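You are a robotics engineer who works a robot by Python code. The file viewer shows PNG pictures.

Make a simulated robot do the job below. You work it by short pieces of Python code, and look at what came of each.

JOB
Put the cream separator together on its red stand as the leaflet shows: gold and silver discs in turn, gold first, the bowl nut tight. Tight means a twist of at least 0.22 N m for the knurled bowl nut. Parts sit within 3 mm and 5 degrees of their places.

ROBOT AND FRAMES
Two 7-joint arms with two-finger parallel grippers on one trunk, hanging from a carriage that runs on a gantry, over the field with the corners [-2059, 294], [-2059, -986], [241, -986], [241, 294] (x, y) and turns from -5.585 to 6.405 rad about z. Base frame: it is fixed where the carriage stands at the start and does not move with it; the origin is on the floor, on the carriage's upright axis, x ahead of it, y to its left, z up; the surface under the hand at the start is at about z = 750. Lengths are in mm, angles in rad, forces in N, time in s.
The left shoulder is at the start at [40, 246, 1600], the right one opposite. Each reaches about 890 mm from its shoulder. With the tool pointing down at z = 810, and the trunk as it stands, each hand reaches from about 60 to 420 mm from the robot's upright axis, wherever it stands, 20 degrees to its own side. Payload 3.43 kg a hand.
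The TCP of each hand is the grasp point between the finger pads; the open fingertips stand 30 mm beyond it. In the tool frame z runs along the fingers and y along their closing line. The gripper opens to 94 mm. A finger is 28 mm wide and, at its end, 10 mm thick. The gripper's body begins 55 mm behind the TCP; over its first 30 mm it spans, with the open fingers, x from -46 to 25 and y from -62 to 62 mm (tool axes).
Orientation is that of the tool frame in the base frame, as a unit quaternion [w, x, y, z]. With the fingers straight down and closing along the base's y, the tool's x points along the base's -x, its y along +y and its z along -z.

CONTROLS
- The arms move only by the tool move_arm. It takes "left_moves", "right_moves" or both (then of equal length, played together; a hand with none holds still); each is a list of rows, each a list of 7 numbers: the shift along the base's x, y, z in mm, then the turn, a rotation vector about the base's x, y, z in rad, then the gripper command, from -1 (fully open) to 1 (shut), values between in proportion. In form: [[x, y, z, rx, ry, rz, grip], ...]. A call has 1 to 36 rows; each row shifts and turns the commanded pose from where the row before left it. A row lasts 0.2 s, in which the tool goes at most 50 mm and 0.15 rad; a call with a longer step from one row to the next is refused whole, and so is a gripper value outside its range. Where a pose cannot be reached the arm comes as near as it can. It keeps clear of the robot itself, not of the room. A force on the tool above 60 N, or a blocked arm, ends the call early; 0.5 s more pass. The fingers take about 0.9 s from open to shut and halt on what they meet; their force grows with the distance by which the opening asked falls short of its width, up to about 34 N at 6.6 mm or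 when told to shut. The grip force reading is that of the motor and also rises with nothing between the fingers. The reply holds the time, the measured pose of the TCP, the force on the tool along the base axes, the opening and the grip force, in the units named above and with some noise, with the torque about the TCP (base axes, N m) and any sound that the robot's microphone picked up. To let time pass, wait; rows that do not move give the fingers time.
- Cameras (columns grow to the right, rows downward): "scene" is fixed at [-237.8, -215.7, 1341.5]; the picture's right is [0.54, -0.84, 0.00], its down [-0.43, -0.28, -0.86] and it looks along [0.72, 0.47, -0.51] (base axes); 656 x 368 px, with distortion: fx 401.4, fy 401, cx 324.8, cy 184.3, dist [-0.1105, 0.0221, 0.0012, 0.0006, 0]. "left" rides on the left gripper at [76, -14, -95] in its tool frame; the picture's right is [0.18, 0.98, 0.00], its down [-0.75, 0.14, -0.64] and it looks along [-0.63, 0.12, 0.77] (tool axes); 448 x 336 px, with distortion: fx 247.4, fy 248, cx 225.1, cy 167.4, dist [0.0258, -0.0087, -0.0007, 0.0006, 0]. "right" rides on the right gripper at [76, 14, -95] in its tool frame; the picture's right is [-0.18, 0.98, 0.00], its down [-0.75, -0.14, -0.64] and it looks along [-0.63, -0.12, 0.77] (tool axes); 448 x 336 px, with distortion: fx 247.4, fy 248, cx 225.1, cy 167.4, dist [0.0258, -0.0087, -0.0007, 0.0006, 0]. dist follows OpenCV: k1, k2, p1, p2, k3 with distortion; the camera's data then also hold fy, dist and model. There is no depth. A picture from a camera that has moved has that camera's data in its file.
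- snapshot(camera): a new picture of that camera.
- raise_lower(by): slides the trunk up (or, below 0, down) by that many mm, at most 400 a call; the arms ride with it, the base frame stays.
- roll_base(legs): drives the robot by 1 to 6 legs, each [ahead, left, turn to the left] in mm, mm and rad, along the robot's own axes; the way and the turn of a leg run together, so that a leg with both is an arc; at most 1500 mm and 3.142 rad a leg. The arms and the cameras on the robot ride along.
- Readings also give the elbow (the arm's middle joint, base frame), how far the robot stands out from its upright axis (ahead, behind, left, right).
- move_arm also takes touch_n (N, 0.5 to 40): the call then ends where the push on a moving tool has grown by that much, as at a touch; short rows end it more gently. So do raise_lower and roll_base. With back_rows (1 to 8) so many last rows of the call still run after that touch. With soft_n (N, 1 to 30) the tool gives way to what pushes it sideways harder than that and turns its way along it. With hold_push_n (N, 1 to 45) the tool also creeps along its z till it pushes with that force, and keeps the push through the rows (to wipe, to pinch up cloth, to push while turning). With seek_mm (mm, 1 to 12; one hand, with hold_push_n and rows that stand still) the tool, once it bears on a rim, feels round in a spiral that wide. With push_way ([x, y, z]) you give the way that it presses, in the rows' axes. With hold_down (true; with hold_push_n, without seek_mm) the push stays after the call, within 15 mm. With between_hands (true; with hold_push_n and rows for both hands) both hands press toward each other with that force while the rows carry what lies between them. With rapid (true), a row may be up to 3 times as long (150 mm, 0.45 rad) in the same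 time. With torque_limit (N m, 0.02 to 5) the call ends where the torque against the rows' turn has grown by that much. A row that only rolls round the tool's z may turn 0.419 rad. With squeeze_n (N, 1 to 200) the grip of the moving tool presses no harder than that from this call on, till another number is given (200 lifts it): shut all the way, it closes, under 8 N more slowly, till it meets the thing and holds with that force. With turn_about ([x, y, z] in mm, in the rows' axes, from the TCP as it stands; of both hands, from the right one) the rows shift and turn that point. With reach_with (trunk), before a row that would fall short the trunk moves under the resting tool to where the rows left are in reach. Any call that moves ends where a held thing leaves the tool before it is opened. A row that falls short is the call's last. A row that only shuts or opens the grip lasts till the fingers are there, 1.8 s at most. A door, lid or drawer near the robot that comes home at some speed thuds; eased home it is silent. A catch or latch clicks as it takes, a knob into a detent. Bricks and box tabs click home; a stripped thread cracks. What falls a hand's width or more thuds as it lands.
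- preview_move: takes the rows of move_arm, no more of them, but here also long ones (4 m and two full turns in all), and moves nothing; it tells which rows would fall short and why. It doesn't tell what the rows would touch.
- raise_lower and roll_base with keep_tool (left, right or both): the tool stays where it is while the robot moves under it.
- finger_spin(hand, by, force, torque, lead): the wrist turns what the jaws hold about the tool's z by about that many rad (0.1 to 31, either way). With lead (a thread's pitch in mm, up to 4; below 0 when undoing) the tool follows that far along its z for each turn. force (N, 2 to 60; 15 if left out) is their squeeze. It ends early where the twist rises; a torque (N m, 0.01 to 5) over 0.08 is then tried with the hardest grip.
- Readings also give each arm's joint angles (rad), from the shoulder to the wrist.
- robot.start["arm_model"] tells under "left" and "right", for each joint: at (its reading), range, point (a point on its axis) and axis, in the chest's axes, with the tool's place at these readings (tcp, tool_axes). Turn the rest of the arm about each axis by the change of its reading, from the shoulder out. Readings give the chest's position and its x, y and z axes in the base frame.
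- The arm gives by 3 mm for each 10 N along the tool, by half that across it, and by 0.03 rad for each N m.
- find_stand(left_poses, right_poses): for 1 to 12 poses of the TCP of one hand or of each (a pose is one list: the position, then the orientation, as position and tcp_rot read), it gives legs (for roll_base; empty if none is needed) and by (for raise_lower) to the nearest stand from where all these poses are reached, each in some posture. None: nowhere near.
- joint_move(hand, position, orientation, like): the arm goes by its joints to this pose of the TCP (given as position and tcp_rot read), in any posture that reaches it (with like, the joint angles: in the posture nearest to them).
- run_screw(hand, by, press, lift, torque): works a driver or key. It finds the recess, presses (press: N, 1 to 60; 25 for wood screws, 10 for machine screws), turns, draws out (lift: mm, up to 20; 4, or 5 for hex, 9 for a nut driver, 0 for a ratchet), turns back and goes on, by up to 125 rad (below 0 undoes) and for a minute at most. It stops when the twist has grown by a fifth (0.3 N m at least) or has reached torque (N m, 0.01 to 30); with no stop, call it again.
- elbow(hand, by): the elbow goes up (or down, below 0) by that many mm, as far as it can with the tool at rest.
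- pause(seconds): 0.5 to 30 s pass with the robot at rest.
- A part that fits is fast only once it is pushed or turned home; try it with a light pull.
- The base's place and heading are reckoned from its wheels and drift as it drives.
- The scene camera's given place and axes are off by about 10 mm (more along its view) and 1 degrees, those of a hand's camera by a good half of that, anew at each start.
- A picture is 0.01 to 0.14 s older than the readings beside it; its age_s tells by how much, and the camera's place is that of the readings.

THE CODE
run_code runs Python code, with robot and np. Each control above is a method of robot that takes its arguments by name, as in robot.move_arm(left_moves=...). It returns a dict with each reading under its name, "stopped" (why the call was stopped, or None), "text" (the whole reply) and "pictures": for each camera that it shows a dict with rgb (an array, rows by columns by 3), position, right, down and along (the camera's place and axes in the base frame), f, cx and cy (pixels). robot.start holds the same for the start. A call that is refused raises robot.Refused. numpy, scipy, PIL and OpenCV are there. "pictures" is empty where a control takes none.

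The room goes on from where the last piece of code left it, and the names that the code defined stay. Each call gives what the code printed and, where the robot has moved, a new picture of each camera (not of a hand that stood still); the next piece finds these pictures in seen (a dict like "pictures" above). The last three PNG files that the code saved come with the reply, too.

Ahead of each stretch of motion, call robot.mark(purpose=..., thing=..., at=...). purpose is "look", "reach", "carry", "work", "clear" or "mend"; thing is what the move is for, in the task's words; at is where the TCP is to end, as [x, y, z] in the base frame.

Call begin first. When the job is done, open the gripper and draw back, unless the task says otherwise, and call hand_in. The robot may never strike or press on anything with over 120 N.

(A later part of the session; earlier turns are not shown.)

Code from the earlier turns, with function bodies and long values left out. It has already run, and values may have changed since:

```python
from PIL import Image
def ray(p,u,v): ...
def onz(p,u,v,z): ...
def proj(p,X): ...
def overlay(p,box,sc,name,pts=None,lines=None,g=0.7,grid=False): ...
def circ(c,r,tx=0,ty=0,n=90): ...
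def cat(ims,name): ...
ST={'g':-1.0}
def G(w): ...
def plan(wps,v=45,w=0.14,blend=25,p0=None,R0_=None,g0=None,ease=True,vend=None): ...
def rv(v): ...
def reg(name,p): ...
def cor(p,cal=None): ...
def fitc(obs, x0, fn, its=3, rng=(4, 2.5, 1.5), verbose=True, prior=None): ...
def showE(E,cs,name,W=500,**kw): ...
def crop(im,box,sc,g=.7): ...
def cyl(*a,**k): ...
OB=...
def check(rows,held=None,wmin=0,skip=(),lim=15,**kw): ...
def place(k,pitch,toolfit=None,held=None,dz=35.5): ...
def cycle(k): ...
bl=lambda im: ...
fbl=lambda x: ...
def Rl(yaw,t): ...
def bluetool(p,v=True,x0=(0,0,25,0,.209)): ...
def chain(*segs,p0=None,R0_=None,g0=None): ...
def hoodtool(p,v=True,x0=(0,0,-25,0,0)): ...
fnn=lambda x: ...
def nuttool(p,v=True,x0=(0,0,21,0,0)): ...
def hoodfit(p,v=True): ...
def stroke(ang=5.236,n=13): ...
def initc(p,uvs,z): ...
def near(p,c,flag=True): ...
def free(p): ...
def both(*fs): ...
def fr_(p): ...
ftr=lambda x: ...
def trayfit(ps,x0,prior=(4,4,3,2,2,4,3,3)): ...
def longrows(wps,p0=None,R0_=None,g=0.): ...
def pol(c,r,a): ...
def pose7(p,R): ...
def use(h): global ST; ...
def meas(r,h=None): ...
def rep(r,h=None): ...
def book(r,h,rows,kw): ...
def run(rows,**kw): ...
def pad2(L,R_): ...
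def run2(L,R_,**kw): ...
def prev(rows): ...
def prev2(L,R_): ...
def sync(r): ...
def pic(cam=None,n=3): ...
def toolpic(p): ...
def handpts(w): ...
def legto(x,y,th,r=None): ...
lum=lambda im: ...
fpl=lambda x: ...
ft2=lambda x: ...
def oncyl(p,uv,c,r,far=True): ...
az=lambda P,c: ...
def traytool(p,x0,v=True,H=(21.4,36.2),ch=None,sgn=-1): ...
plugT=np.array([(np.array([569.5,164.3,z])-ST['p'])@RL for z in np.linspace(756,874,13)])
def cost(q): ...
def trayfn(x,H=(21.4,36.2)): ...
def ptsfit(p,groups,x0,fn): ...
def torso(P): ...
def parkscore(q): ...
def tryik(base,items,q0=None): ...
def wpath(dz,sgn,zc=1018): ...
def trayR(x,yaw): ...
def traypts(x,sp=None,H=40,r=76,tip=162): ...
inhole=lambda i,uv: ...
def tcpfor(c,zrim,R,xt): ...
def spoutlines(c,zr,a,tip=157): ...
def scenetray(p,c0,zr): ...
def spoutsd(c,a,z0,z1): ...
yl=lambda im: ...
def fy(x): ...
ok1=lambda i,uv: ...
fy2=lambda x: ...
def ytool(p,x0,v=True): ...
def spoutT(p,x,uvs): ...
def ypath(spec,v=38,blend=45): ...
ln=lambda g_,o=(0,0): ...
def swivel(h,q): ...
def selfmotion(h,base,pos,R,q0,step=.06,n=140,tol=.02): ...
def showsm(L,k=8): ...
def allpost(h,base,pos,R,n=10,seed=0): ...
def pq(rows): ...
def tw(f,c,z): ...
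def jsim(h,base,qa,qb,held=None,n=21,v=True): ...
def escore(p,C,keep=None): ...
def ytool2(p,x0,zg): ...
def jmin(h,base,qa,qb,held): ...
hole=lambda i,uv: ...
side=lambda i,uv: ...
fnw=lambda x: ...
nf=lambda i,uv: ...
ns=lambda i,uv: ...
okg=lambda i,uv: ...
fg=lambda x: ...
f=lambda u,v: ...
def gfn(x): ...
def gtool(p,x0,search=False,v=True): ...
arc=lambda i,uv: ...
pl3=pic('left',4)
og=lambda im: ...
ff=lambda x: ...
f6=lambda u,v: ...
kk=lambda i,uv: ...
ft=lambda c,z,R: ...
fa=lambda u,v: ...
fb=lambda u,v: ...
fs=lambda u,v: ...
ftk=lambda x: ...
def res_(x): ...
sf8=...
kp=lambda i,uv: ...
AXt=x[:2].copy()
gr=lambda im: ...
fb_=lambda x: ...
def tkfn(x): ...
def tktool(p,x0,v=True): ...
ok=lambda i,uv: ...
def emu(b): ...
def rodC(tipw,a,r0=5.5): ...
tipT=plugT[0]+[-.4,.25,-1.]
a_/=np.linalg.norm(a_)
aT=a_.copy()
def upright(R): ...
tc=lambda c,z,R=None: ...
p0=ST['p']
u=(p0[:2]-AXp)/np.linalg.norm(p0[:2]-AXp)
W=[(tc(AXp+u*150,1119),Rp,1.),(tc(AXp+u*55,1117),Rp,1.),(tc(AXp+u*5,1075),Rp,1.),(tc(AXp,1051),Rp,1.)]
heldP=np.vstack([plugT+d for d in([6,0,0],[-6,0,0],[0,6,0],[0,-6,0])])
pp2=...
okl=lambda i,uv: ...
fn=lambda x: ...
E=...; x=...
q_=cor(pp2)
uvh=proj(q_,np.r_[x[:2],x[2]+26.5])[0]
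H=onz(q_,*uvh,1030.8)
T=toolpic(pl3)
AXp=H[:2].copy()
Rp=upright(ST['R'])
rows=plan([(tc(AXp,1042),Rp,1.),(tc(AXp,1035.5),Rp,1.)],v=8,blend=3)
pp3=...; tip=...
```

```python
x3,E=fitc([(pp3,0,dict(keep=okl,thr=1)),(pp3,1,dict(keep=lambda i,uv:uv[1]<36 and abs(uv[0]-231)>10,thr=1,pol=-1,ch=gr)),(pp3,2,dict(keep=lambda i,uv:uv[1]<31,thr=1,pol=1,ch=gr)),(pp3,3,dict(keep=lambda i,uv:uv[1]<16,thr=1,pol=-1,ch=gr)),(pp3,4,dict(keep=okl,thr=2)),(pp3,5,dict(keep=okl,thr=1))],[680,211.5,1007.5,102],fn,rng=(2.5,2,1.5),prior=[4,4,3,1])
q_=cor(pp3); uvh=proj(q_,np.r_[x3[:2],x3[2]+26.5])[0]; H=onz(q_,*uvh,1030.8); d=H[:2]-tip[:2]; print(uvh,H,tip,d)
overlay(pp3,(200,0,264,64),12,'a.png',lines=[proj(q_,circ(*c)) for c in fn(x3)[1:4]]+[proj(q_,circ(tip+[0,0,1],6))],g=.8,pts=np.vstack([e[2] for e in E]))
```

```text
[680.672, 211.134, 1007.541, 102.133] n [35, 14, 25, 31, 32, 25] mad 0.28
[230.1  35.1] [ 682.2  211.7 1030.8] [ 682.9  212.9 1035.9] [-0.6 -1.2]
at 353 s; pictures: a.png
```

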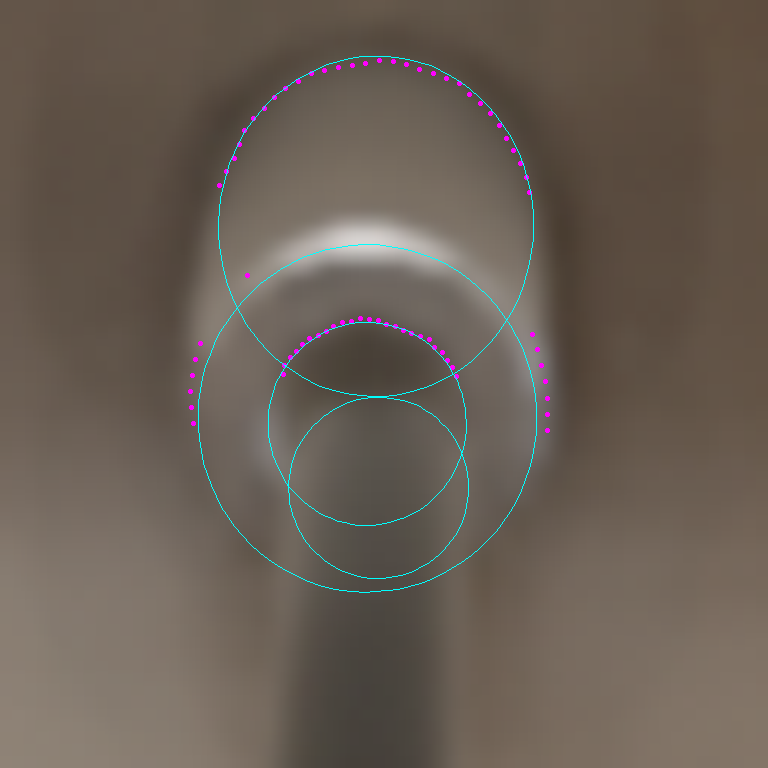

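```python
rows=[[-.9,-1.2,-1.5,0,0,0,1.],[0,0,-1.5,0,0,0,1.],[0,0,-2,0,0,0,1.],[0,0,-2,0,0,0,1.],[0,0,-3,0,0,0,1.]]+[[0,0,-4.5,0,0,0,1.]]*4+[[0,0,-2,0,0,0,1.]]*7
if prev(rows):
    r=run(rows,touch_n=3.5)
    pp4=reg('pp4',pic('left',10)); sp4=reg('sp4',pic('scene',8)); tip=ST['p']+ST['R']@tipT; print('tip',tip)
    cat([overlay(pp4,(190,0,275,110),7,None,g=.8),crop(sp4['rgb'],(345,0,440,110),7,g=.7)],'a.png')
```

```text
every row is in reach
l t 354.8 stop stopped in row 6 (left hand): the force on the tool changed by as much as was asked; the c tcp [ 676.5  208.9 1155.3] yaw 10.0 zax [0.259, 0.054, -0.964] F [-0.4, -0.1, 0.6] T [0.03, 0.0, 0.01] w 22.1 gf 34.1 q [0.19, 0.07, -0.7, 1.69, 0.0, -1.59, 0.7] elbow [318.3, 381.0, 1288.8] chest 1618.1
  err [-0.2  0.4 35.6] [-0.0009, -0.0033, -0.0002]
tip [ 682.2  212.  1029.5]
at 355 s; pictures: scene, left, a.png
```

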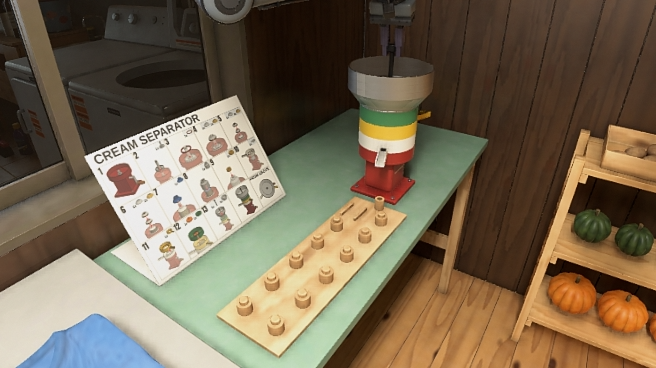

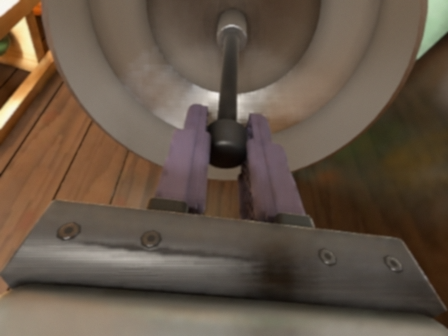

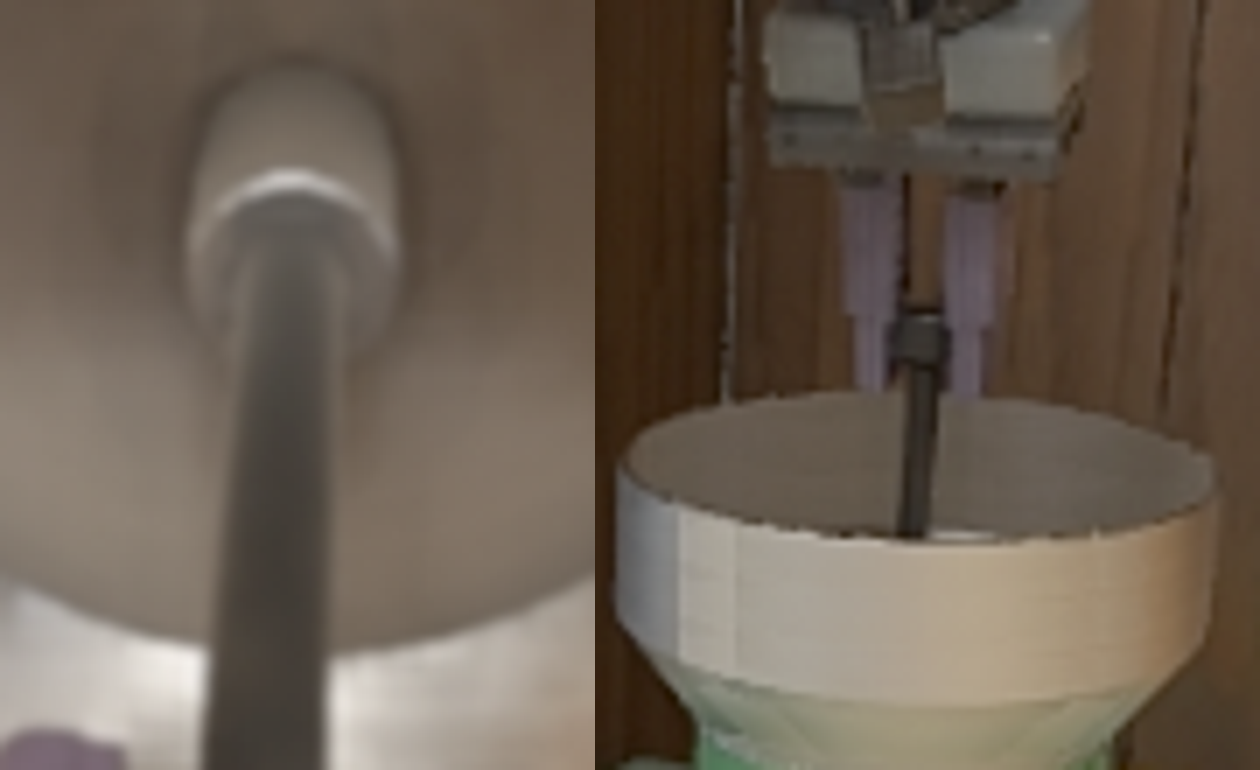

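```python
pp4=reg('pp4',pic('left',24))
x4,E=fitc([(pp4,0,dict(keep=okl,thr=1)),(pp4,1,dict(keep=lambda i,uv:uv[1]<40 and abs(uv[0]-231)>10,thr=1,pol=-1,ch=gr)),(pp4,3,dict(keep=lambda i,uv:uv[1]<19,thr=1,pol=-1,ch=gr)),(pp4,4,dict(keep=okl,thr=2)),(pp4,5,dict(keep=okl,thr=1))],[680.6,211.5,1007.5,102],fn,rng=(2.5,2,1.5),prior=[4,4,3,1])
q_=cor(pp4); uvh=proj(q_,np.r_[x4[:2],x4[2]+26.5])[0]; print('hole px',uvh,'tip px',proj(q_,tip)[0]); H=onz(q_,*uvh,tip[2]); print(H,tip,H-tip)
im=pp4['rgb'].astype(float); g_=im.mean(2)[14:62,208:256]; g_=np.clip((g_-60)/(150-60),0,1)*255
I=Image.fromarray(g_.astype(np.uint8)).resize((48*13,48*13),Image.BICUBIC).convert('RGB')
cat([overlay(pp4,(208,14,256,62),13,None,lines=[proj(q_,circ(*c)) for c in fn(x4)[1:3]]+[proj(q_,circ(tip+[0,0,1],6))],g=.8),I],'a.png')
print(np.round(im.mean(2)[20:44,231],0))
print(np.round(im.mean(2)[39,214:250],0))
r_=robot.pause(seconds=.5); print(r_['left_mean force'] if 'left_mean force' in r_ else r_['left_force'],r_['left_wrist_torque'])
```

```text
[680.785, 211.785, 1007.375, 102.145] n [36, 12, 27, 34, 25] mad 0.29
hole px [231.4  40.9] tip px [231.1  39.7]
[ 683.   212.5 1029.5] [ 682.2  212.  1029.5] [0.8 0.6 0. ]
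[ 90.  92.  93. 101. 144. 182. 156. 101.  74.  73.  74.  71.  67.  67.  68.  68.  67.  66.  64.  63.  62.  61.  60.  59.]
[64. 65. 74. 86. 90. 88. 83. 78. 74. 77. 83. 84. 78. 73. 69. 66. 64. 63. 63. 64. 67. 71. 76. 81. 83. 79. 75. 76. 77. 78. 78. 76. 71. 61. 55. 54.]
[-0.01, -0.19, 0.54] [0.03, 0.0, -0.01]
at 355 s; pictures: scene, a.png
```

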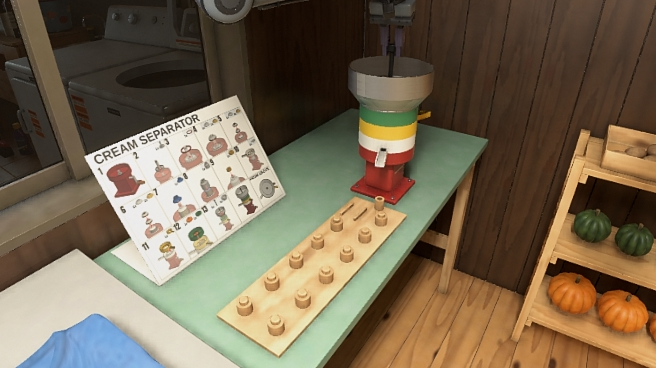

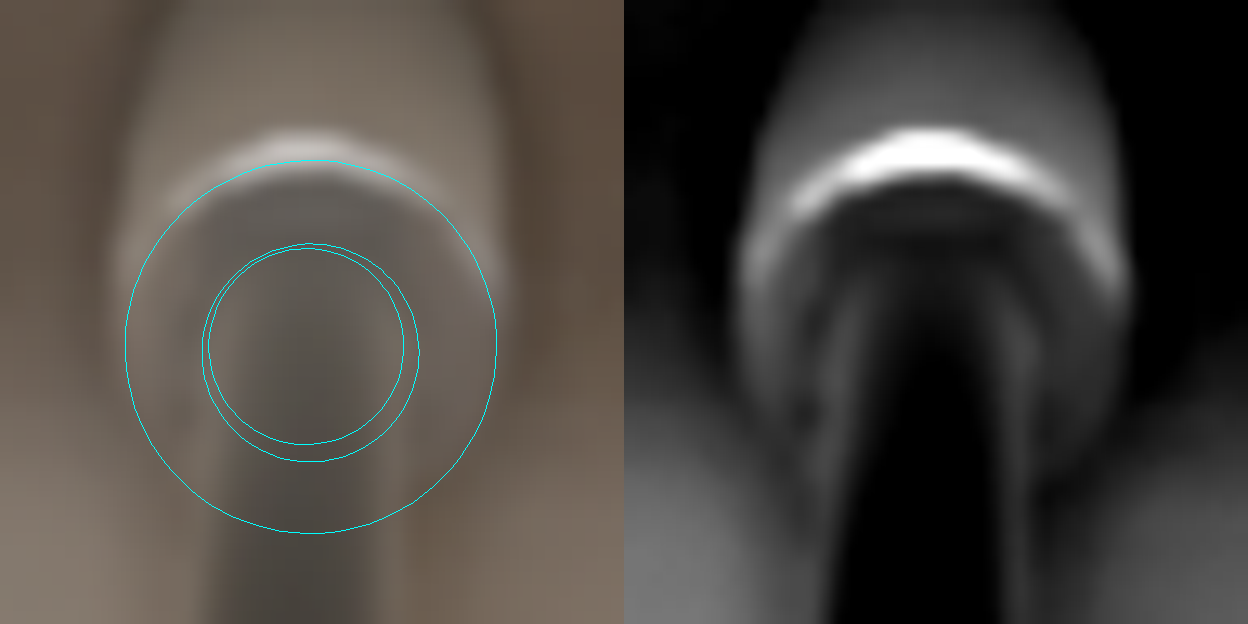

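```python
rows=[[.9,.3,.4,0,0,0,1.],[0,0,-.6,0,0,0,1.],[0,0,-1.3,0,0,0,1.],[0,0,-2,0,0,0,1.],[0,0,-3,0,0,0,1.]]+[[0,0,-4.5,0,0,0,1.]]*3+[[0,0,-2,0,0,0,1.]]*8
if prev(rows):
    r=run(rows,touch_n=3.5)
    pp5=reg('pp5',pic('left',10)); sp5=reg('sp5',pic('scene',8)); tip=ST['p']+ST['R']@tipT; print('tip',tip)
    cat([overlay(pp5,(190,0,275,110),7,None,g=.8),crop(sp5['rgb'],(345,0,440,110),7,g=.7)],'a.png')
```

```text
every row is in reach
l t 358.6 stop stopped in row 14 (left hand): the force on the tool changed by as much as was asked; the  tcp [ 678.   209.5 1128.7] yaw 9.9 zax [0.259, 0.055, -0.964] F [0.6, 0.0, 1.1] T [0.02, 0.03, 0.03] w 22.1 gf 34.4 q [0.19, 0.08, -0.72, 1.62, 0.01, -1.52, 0.7] elbow [319.4, 380.7, 1291.2] chest 1618.1
  err [0.6 0.3 9.4] [0.0022, 0.0004, -0.0005]
tip [ 683.6  212.8 1003. ]
at 359 s; pictures: scene, left, a.png
```

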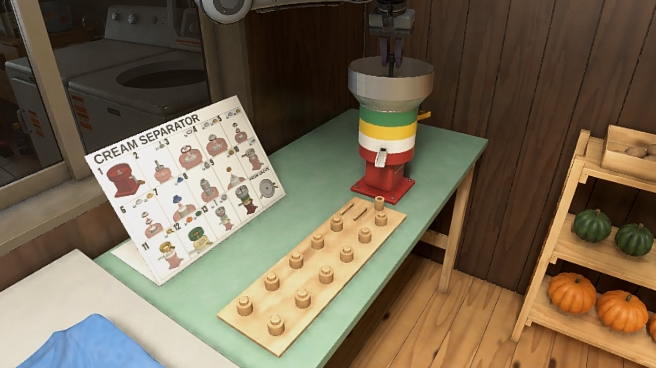

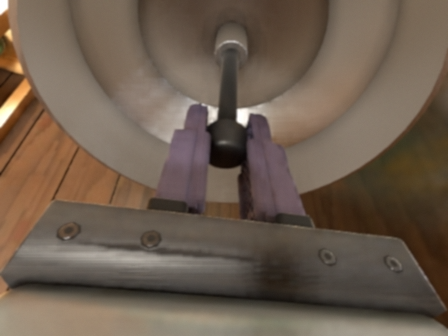

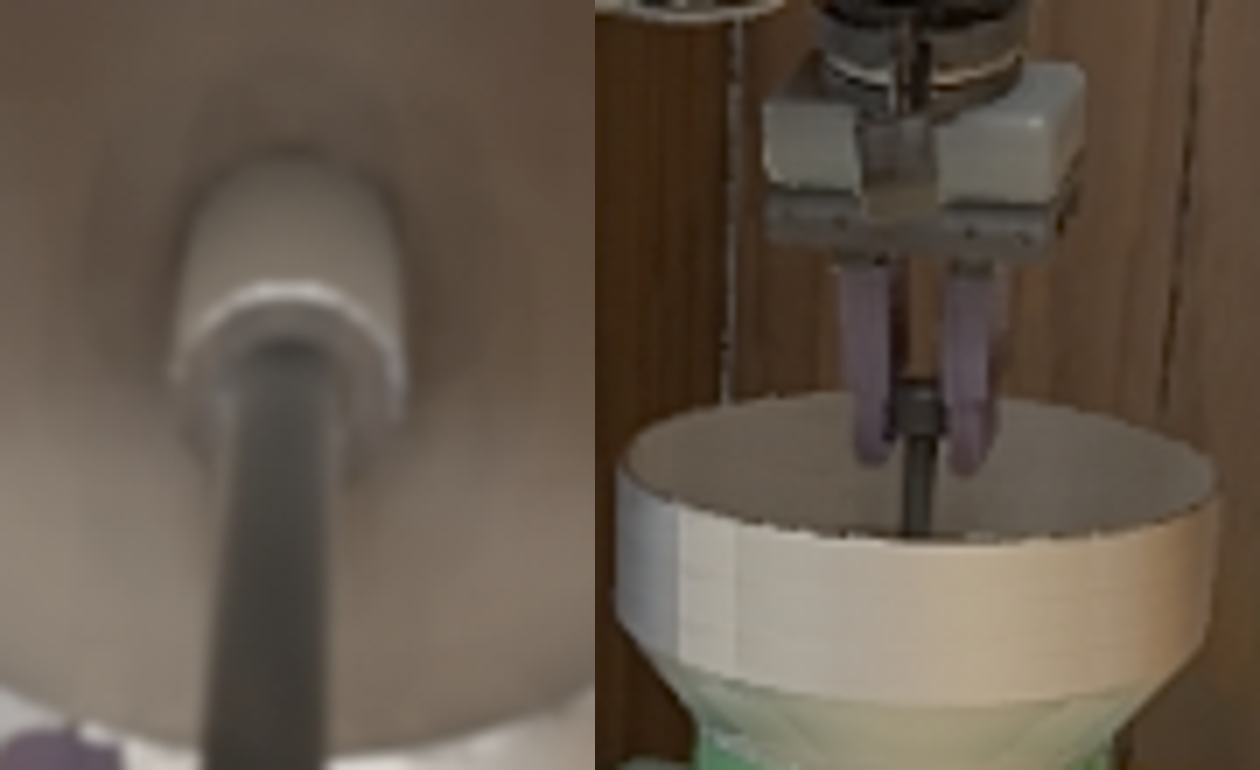

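```python
OB['plug']=cyl(tip[:2],6,1003,1103); OB['plughead']=cyl(tip[:2],11.2,1101,1122)
p=ST['p']; R=ST['R']; go=G(44)
rows=[[0,0,0,0,0,0,go]]+plan([(p+[-8,-1,38],R,go),(p+[-45,12,72],R,go),((550,290,1212),R,go)],v=34,blend=18,g0=go)
print(len(rows),check(rows[1:],g0=go,lim=20))
if prev(rows):
    robot.mark(purpose='clear',thing='black plug',at=[550,290,1212])
    r=run(rows)
    pe1=reg('pe1',pic('left',10)); se1=reg('se1',pic('scene',12))
    cat([crop(pe1['rgb'],(0,0,448,260),2.6,g=.8)],'b.png')
    cat([crop(se1['rgb'],(325,35,455,210),6,g=.7)],'a.png')
```

```text
('finger', 'plughead') (8.6, 1, [678.0, 209.0, 1129.0])
    ('finger', 'plug') (14.0, 1, [678.0, 209.0, 1130.0])
8 8.6
every row is in reach
l t 361.1 stop None tcp [ 550.   289.4 1212.1] yaw 10.0 zax [0.255, 0.055, -0.965] F [0.9, 0.7, -0.4] T [0.0, 0.0, -0.02] w 44.5 gf 0.1 q [-0.15, 0.3, -0.57, 2.25, 0.04, -1.75, 0.59] elbow [197.5, 437.8, 1291.3] chest 1618.2
  err [-0.1 -1.6  0.2] [-0.0019, 0.0074, 0.0012]
at 361 s; pictures: scene, left, b.png, a.png
```

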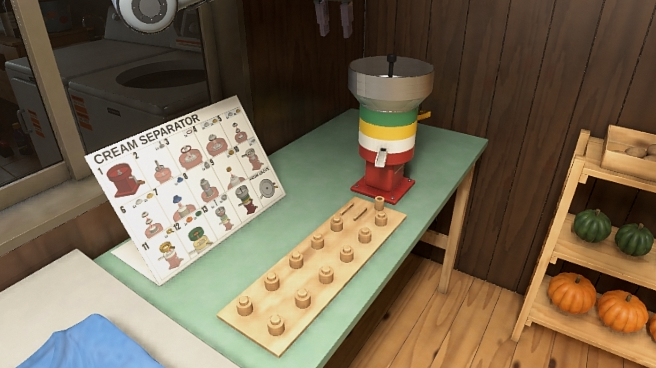

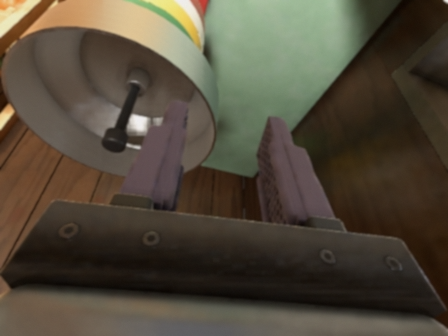

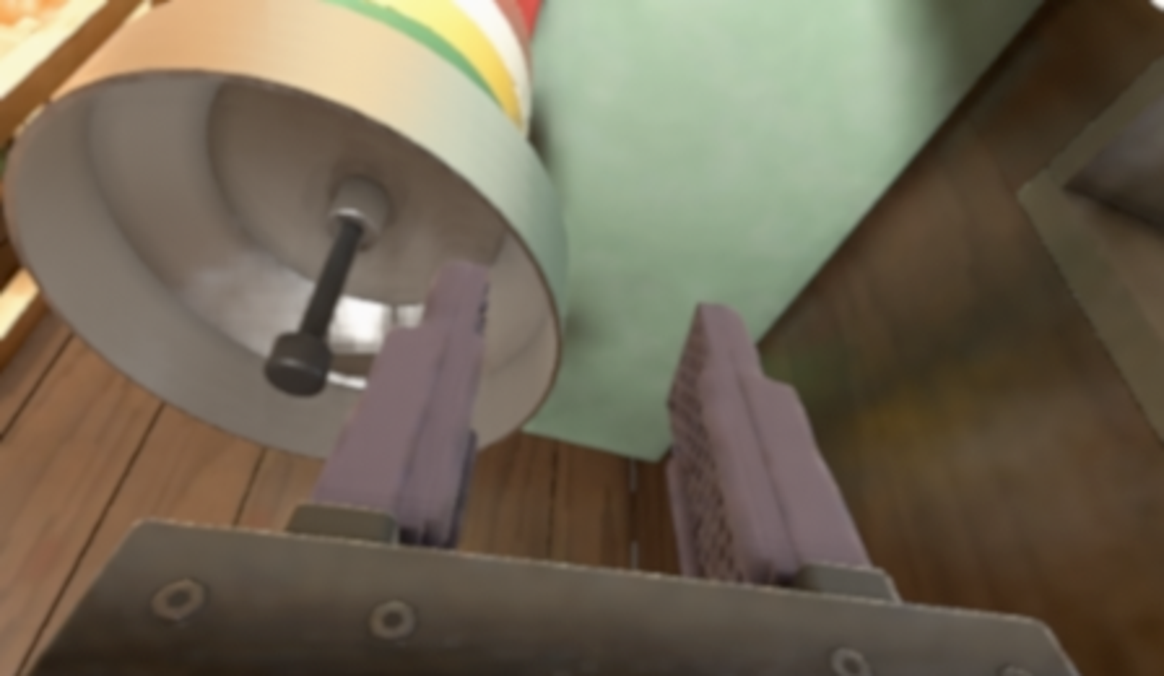

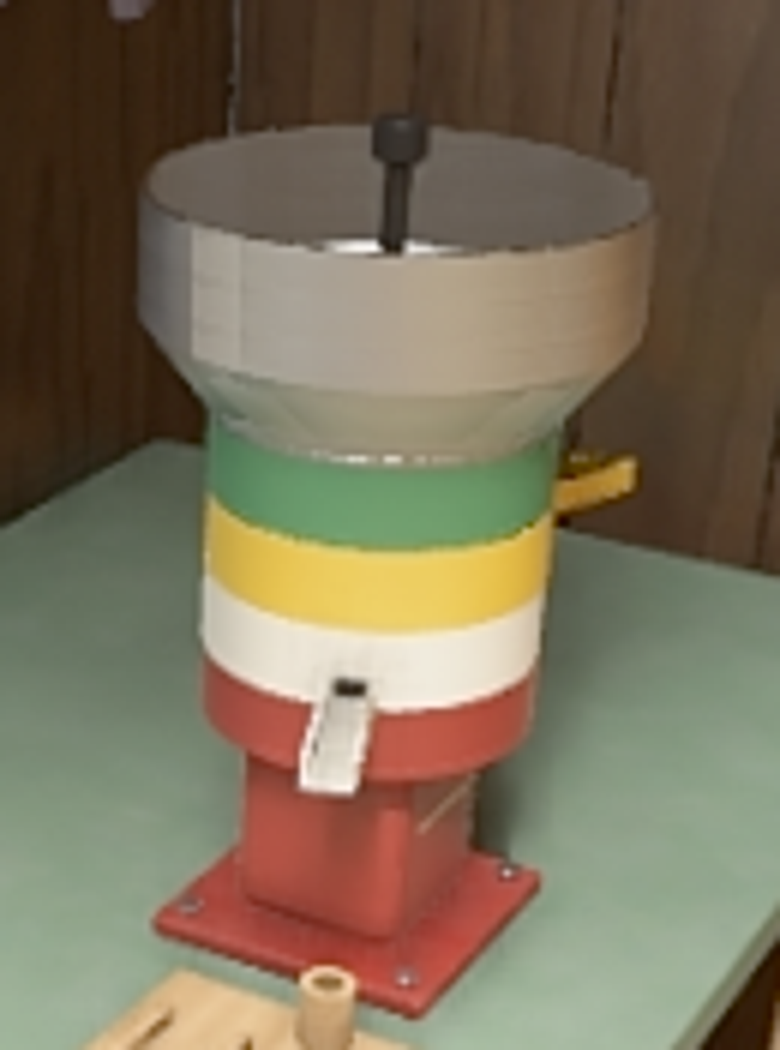

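```python
f=lambda u,v:(u/2.6-.5,v/2.6-.5); q_=cor(pe1)
top=onz(q_,*f(295,377),1119.5); base=onz(q_,*f(352,224),1030.5); print('left cam: head',top,'boss',base,'lean deg',np.degrees(np.linalg.norm((top-base)[:2])/89))
qs=cor(se1); hs=(325+402/6-.5,35+122/6-.5)
print('scene: head px',hs,'axis px',proj(qs,[680.3,211.2,1120])[0],'rim centre px',325+(140+657)/12-.5,proj(qs,[680.3,211.2,1097])[0])
C=[circ((*AXt,z),rr) for z,rr in((1097.5,104),(1000.4,75.3),(965,75.3),(929,75.3),(893.7,75))]
A=overlay(se1,(335,40,445,180),7,None,lines=[proj(qs,c) for c in spoutlines([684.37,212.33],929.2,200)+spoutlines(AXt,965,-20)],g=.7)
cat([A,crop(sf8['rgb'],(335,40,445,180),7,g=.7)],'a.png')
cat([crop(robot.start['pictures']['scene']['rgb'],(40,30,560,368),1.35),crop(se1['rgb'],(40,30,560,368),1.35)],'b.png')
print([l for l in r['text'].split('\n') if l.startswith(('stops','left_gripper','right_gripper'))])
```

```text
left cam: head [ 685.7  211.3 1119.5] boss [ 678.3  212.3 1030.5] lean deg 4.827736359010963
scene: head px (391.5, 54.83333333333333) axis px [391.5  56.1] rim centre px 390.9166666666667 [390.9  65.5]
['left_gripper_width: 44.5', 'right_gripper_width: 35.9', 'stops so far: 1, the hardest at 72 N']
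at 361 s; pictures: a.png, b.png
```

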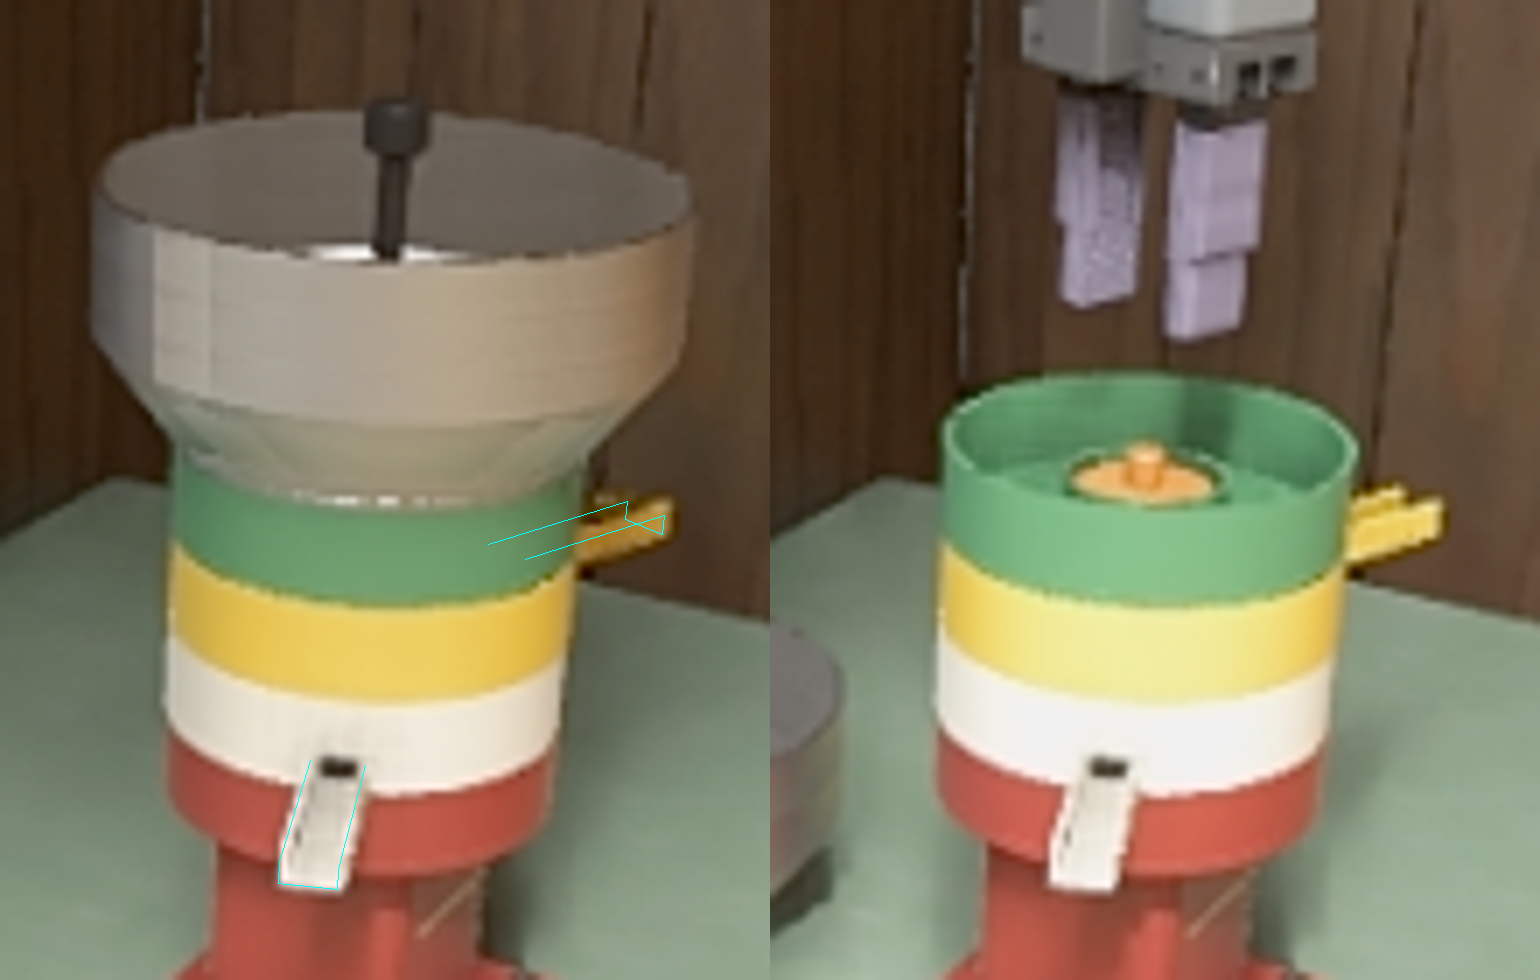

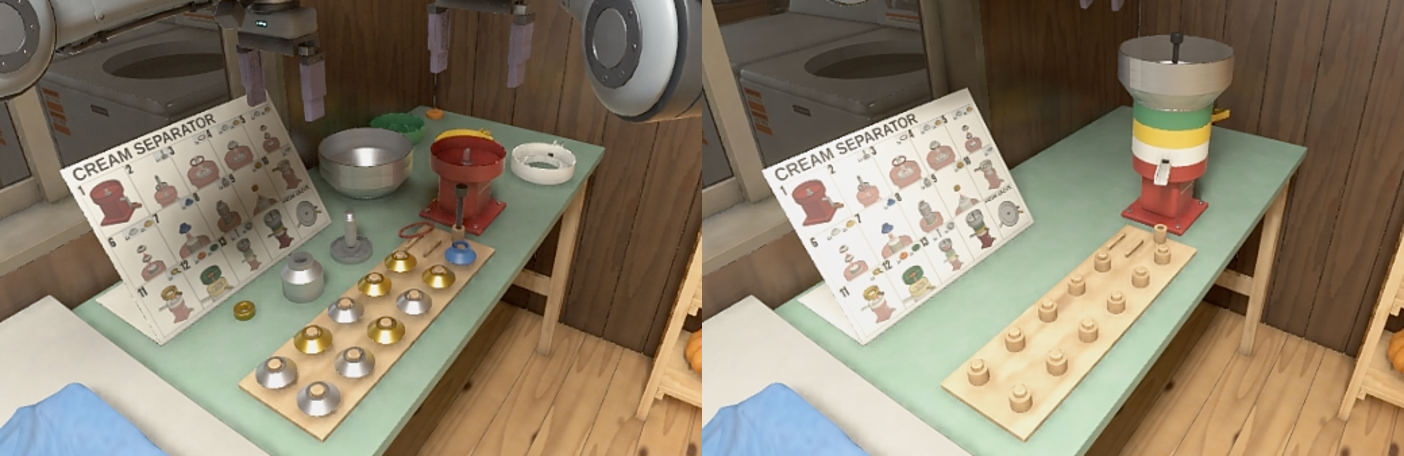

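```python
pe2=reg('pe2',pic('left',24)); se2=reg('se2',pic('scene',30))
# tank frame as the left camera sees it
okk=lambda i,uv:not(uv[0]>118 and uv[0]<192 and uv[1]>98) and not(100<uv[0]<145 and uv[1]>80)
xt_,E=fitc([(pe2,0,dict(keep=lambda i,uv:okk(i,uv) and uv[0]<110,thr=1)),(pe2,3,dict(keep=lambda i,uv:uv[1]<80,thr=1,pol=-1,ch=gr)),(pe2,4,dict(keep=okk,thr=2)),(pe2,5,dict(keep=lambda i,uv:okk(i,uv) and uv[0]<90,thr=1))],[680.7,211.5,1007.4,102.1],fn,rng=(3,2,1.5),prior=[4,4,3,1.5])
def plugC(c,tx,ty,L=118.,hh=16.):
    n=rv([tx,ty,0])[:,2]; b=np.array(c); return [(b+L*n,11.3,tx,ty),(b+(L-hh)*n,11.3,tx,ty),(b+60*n,6,tx,ty),(b+27*n,6,tx,ty)]
q_=cor(pe2)
cat([overlay(pe2,(92,60,162,160),8.5,None,lines=[proj(q_,circ(*c)) for c in plugC(xt_[:3],0,ty)+fn(xt_)[1:2]+fn(xt_)[3:4]],g=.7) for ty in(0,np.radians(3))],'b.png')
# scene: head while held upright, and now
def cen(p,v0,v1,u0=383,u1=400):
    g_=p['rgb'].astype(float).mean(2)[v0:v1,u0:u1].mean(0); w=np.clip(np.linspace(g_[:2].mean(),g_[-2:].mean(),len(g_))-g_,0,None); w=np.clip(w-.25*w.max(),0,None); return (w*np.arange(u0,u1)).sum()/w.sum()
qs=cor(se2)
for v in(57,64,68,73):
    zz=np.linspace(1050,1130,161); uv=proj(qs,np.c_[0*zz+680.3,0*zz+211.2,zz]); k=np.abs(uv[:,1]-(v+.5)).argmin(); print(v,'z',zz[k],'rod u %.2f axis u %.2f'%(cen(se2,v-1,v+3),uv[k,0]))
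cat([crop(sp5['rgb'],(375,45,408,82),16,g=.6),crop(se2['rgb'],(375,45,408,82),16,g=.6)],'a.png')
```

```text
[688.222, 209.781, 997.57, 106.419] n [18, 45, 53, 21] mad 0.51
57 z 1116.5 rod u 391.16 axis u 391.40
64 z 1099.5 rod u 390.82 axis u 390.95
68 z 1089.5 rod u 390.42 axis u 390.68
73 z 1077.0 rod u 389.78 axis u 390.35
at 361 s; pictures: b.png, a.png
```

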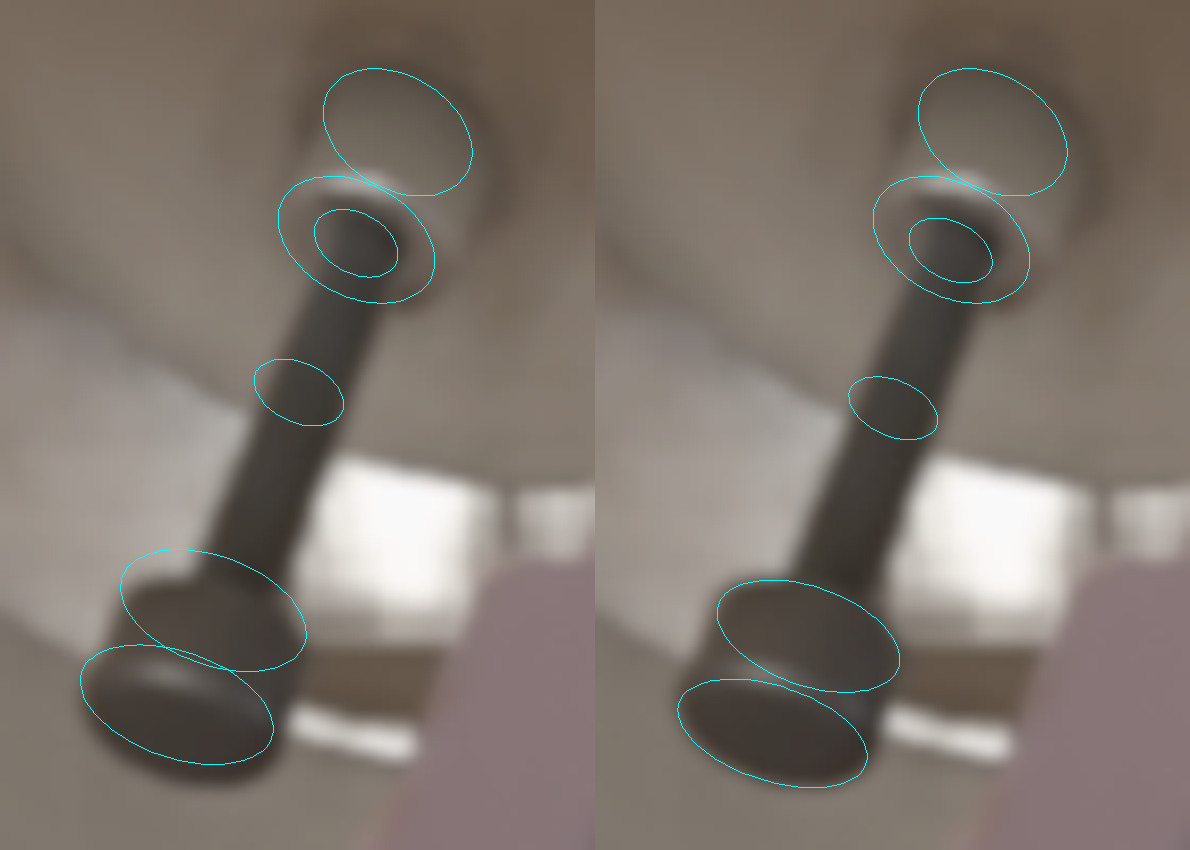

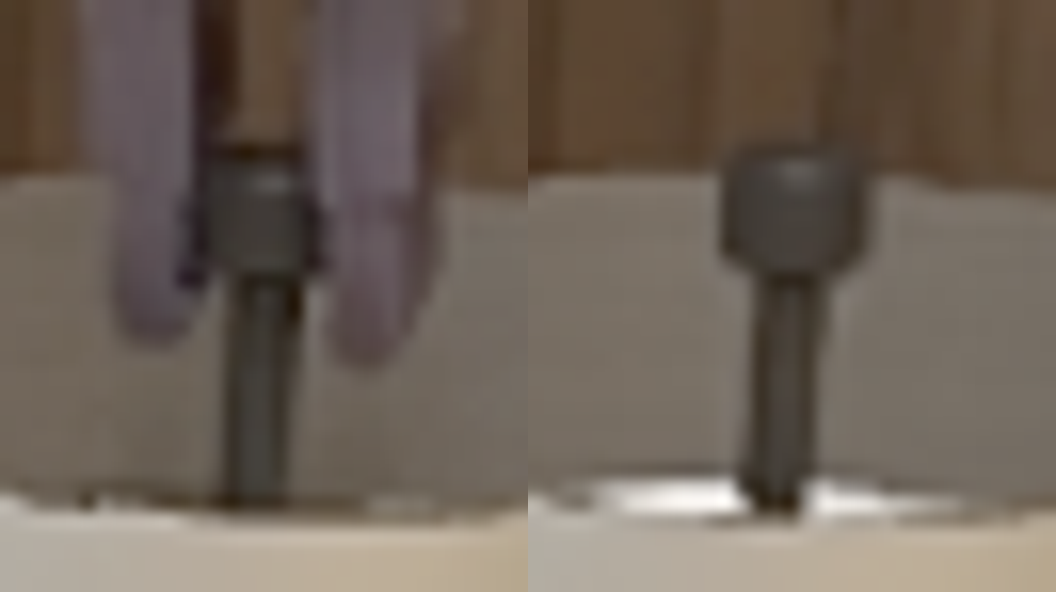

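```python
f8=lambda u,v:(92+u/8.5-.5,60+v/8.5-.5)
q_=cor(pe2); qs=cor(se2); q5=cor(sp5)
# head's top centre: two rays; reference = where it was while held upright (boss axis)
ref=np.array([683.3,212.6,1120.]); ds=np.array([391.5-.3,54.8])-proj(qs,[680.3,211.2,1120])[0]
uvL=f8(178,733); o,dL=ray(q_,*uvL); bos=onz(q_,*f8(368,243),1030.)
nL=np.cross(dL,[0,0,1.]); nL/=np.linalg.norm(nL); latL=(onz(q_,*uvL,1120)-bos)@nL
o,dS=ray(qs,391.2,55); nS=np.cross(dS,[0,0,1.]); nS/=np.linalg.norm(nS)
rimc=325+(140+657)/12-.5-proj(qs,[680.3,211.2,1097])[0][0]; latS=((391.16-391.40)-rimc)*1030/401
off=np.linalg.solve(np.array([nL[:2],nS[:2]]),[latL,latS]); print('lateral left %.1f scene %.1f'%(latL,latS),'head offset',off,'lean deg %.1f'%np.degrees(np.linalg.norm(off)/90))
from scipy.ndimage import shift as nshift
a=sp5['rgb'].astype(float).mean(2); b=se2['rgb'].astype(float).mean(2)
print('rod centre held / now',[round(cen(p_,69,75,385,397),2) for p_ in(sp5,se2)])
overlay(pe2,(92,60,162,160),8.5,'b.png',lines=[proj(q_,circ(*c)) for c in plugC([bos[0],bos[1],1003.5],0,0,L=119.5)+[((*bos[:2],1030),11.8),((*bos[:2],1003.5),11.8)]],g=.7)
```

```text
lateral left 0.4 scene -0.7 head offset [-1.7 -0. ] lean deg 1.1
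rod centre held / now [np.float64(390.45), np.float64(390.28)]
at 361 s; pictures: b.png
```

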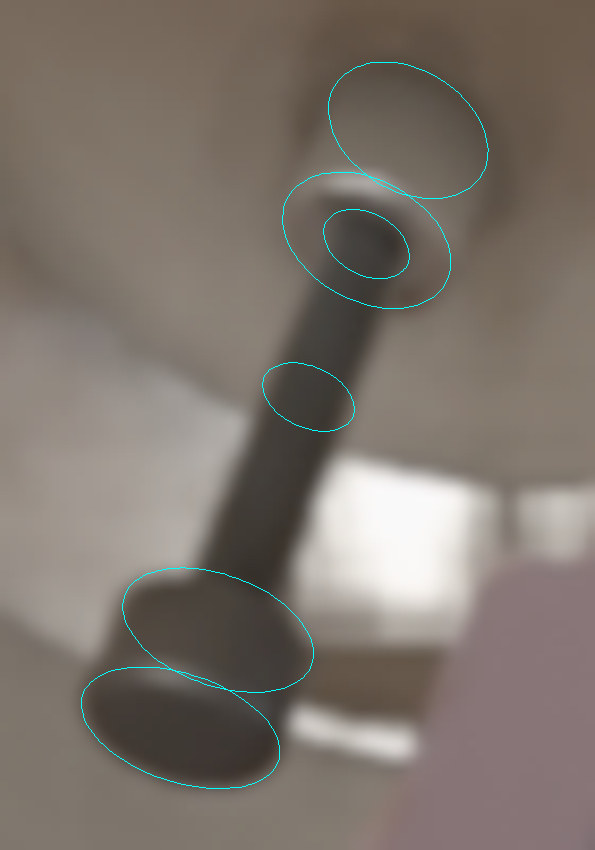

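Request:
hand_in()

```text
Handed in.
```

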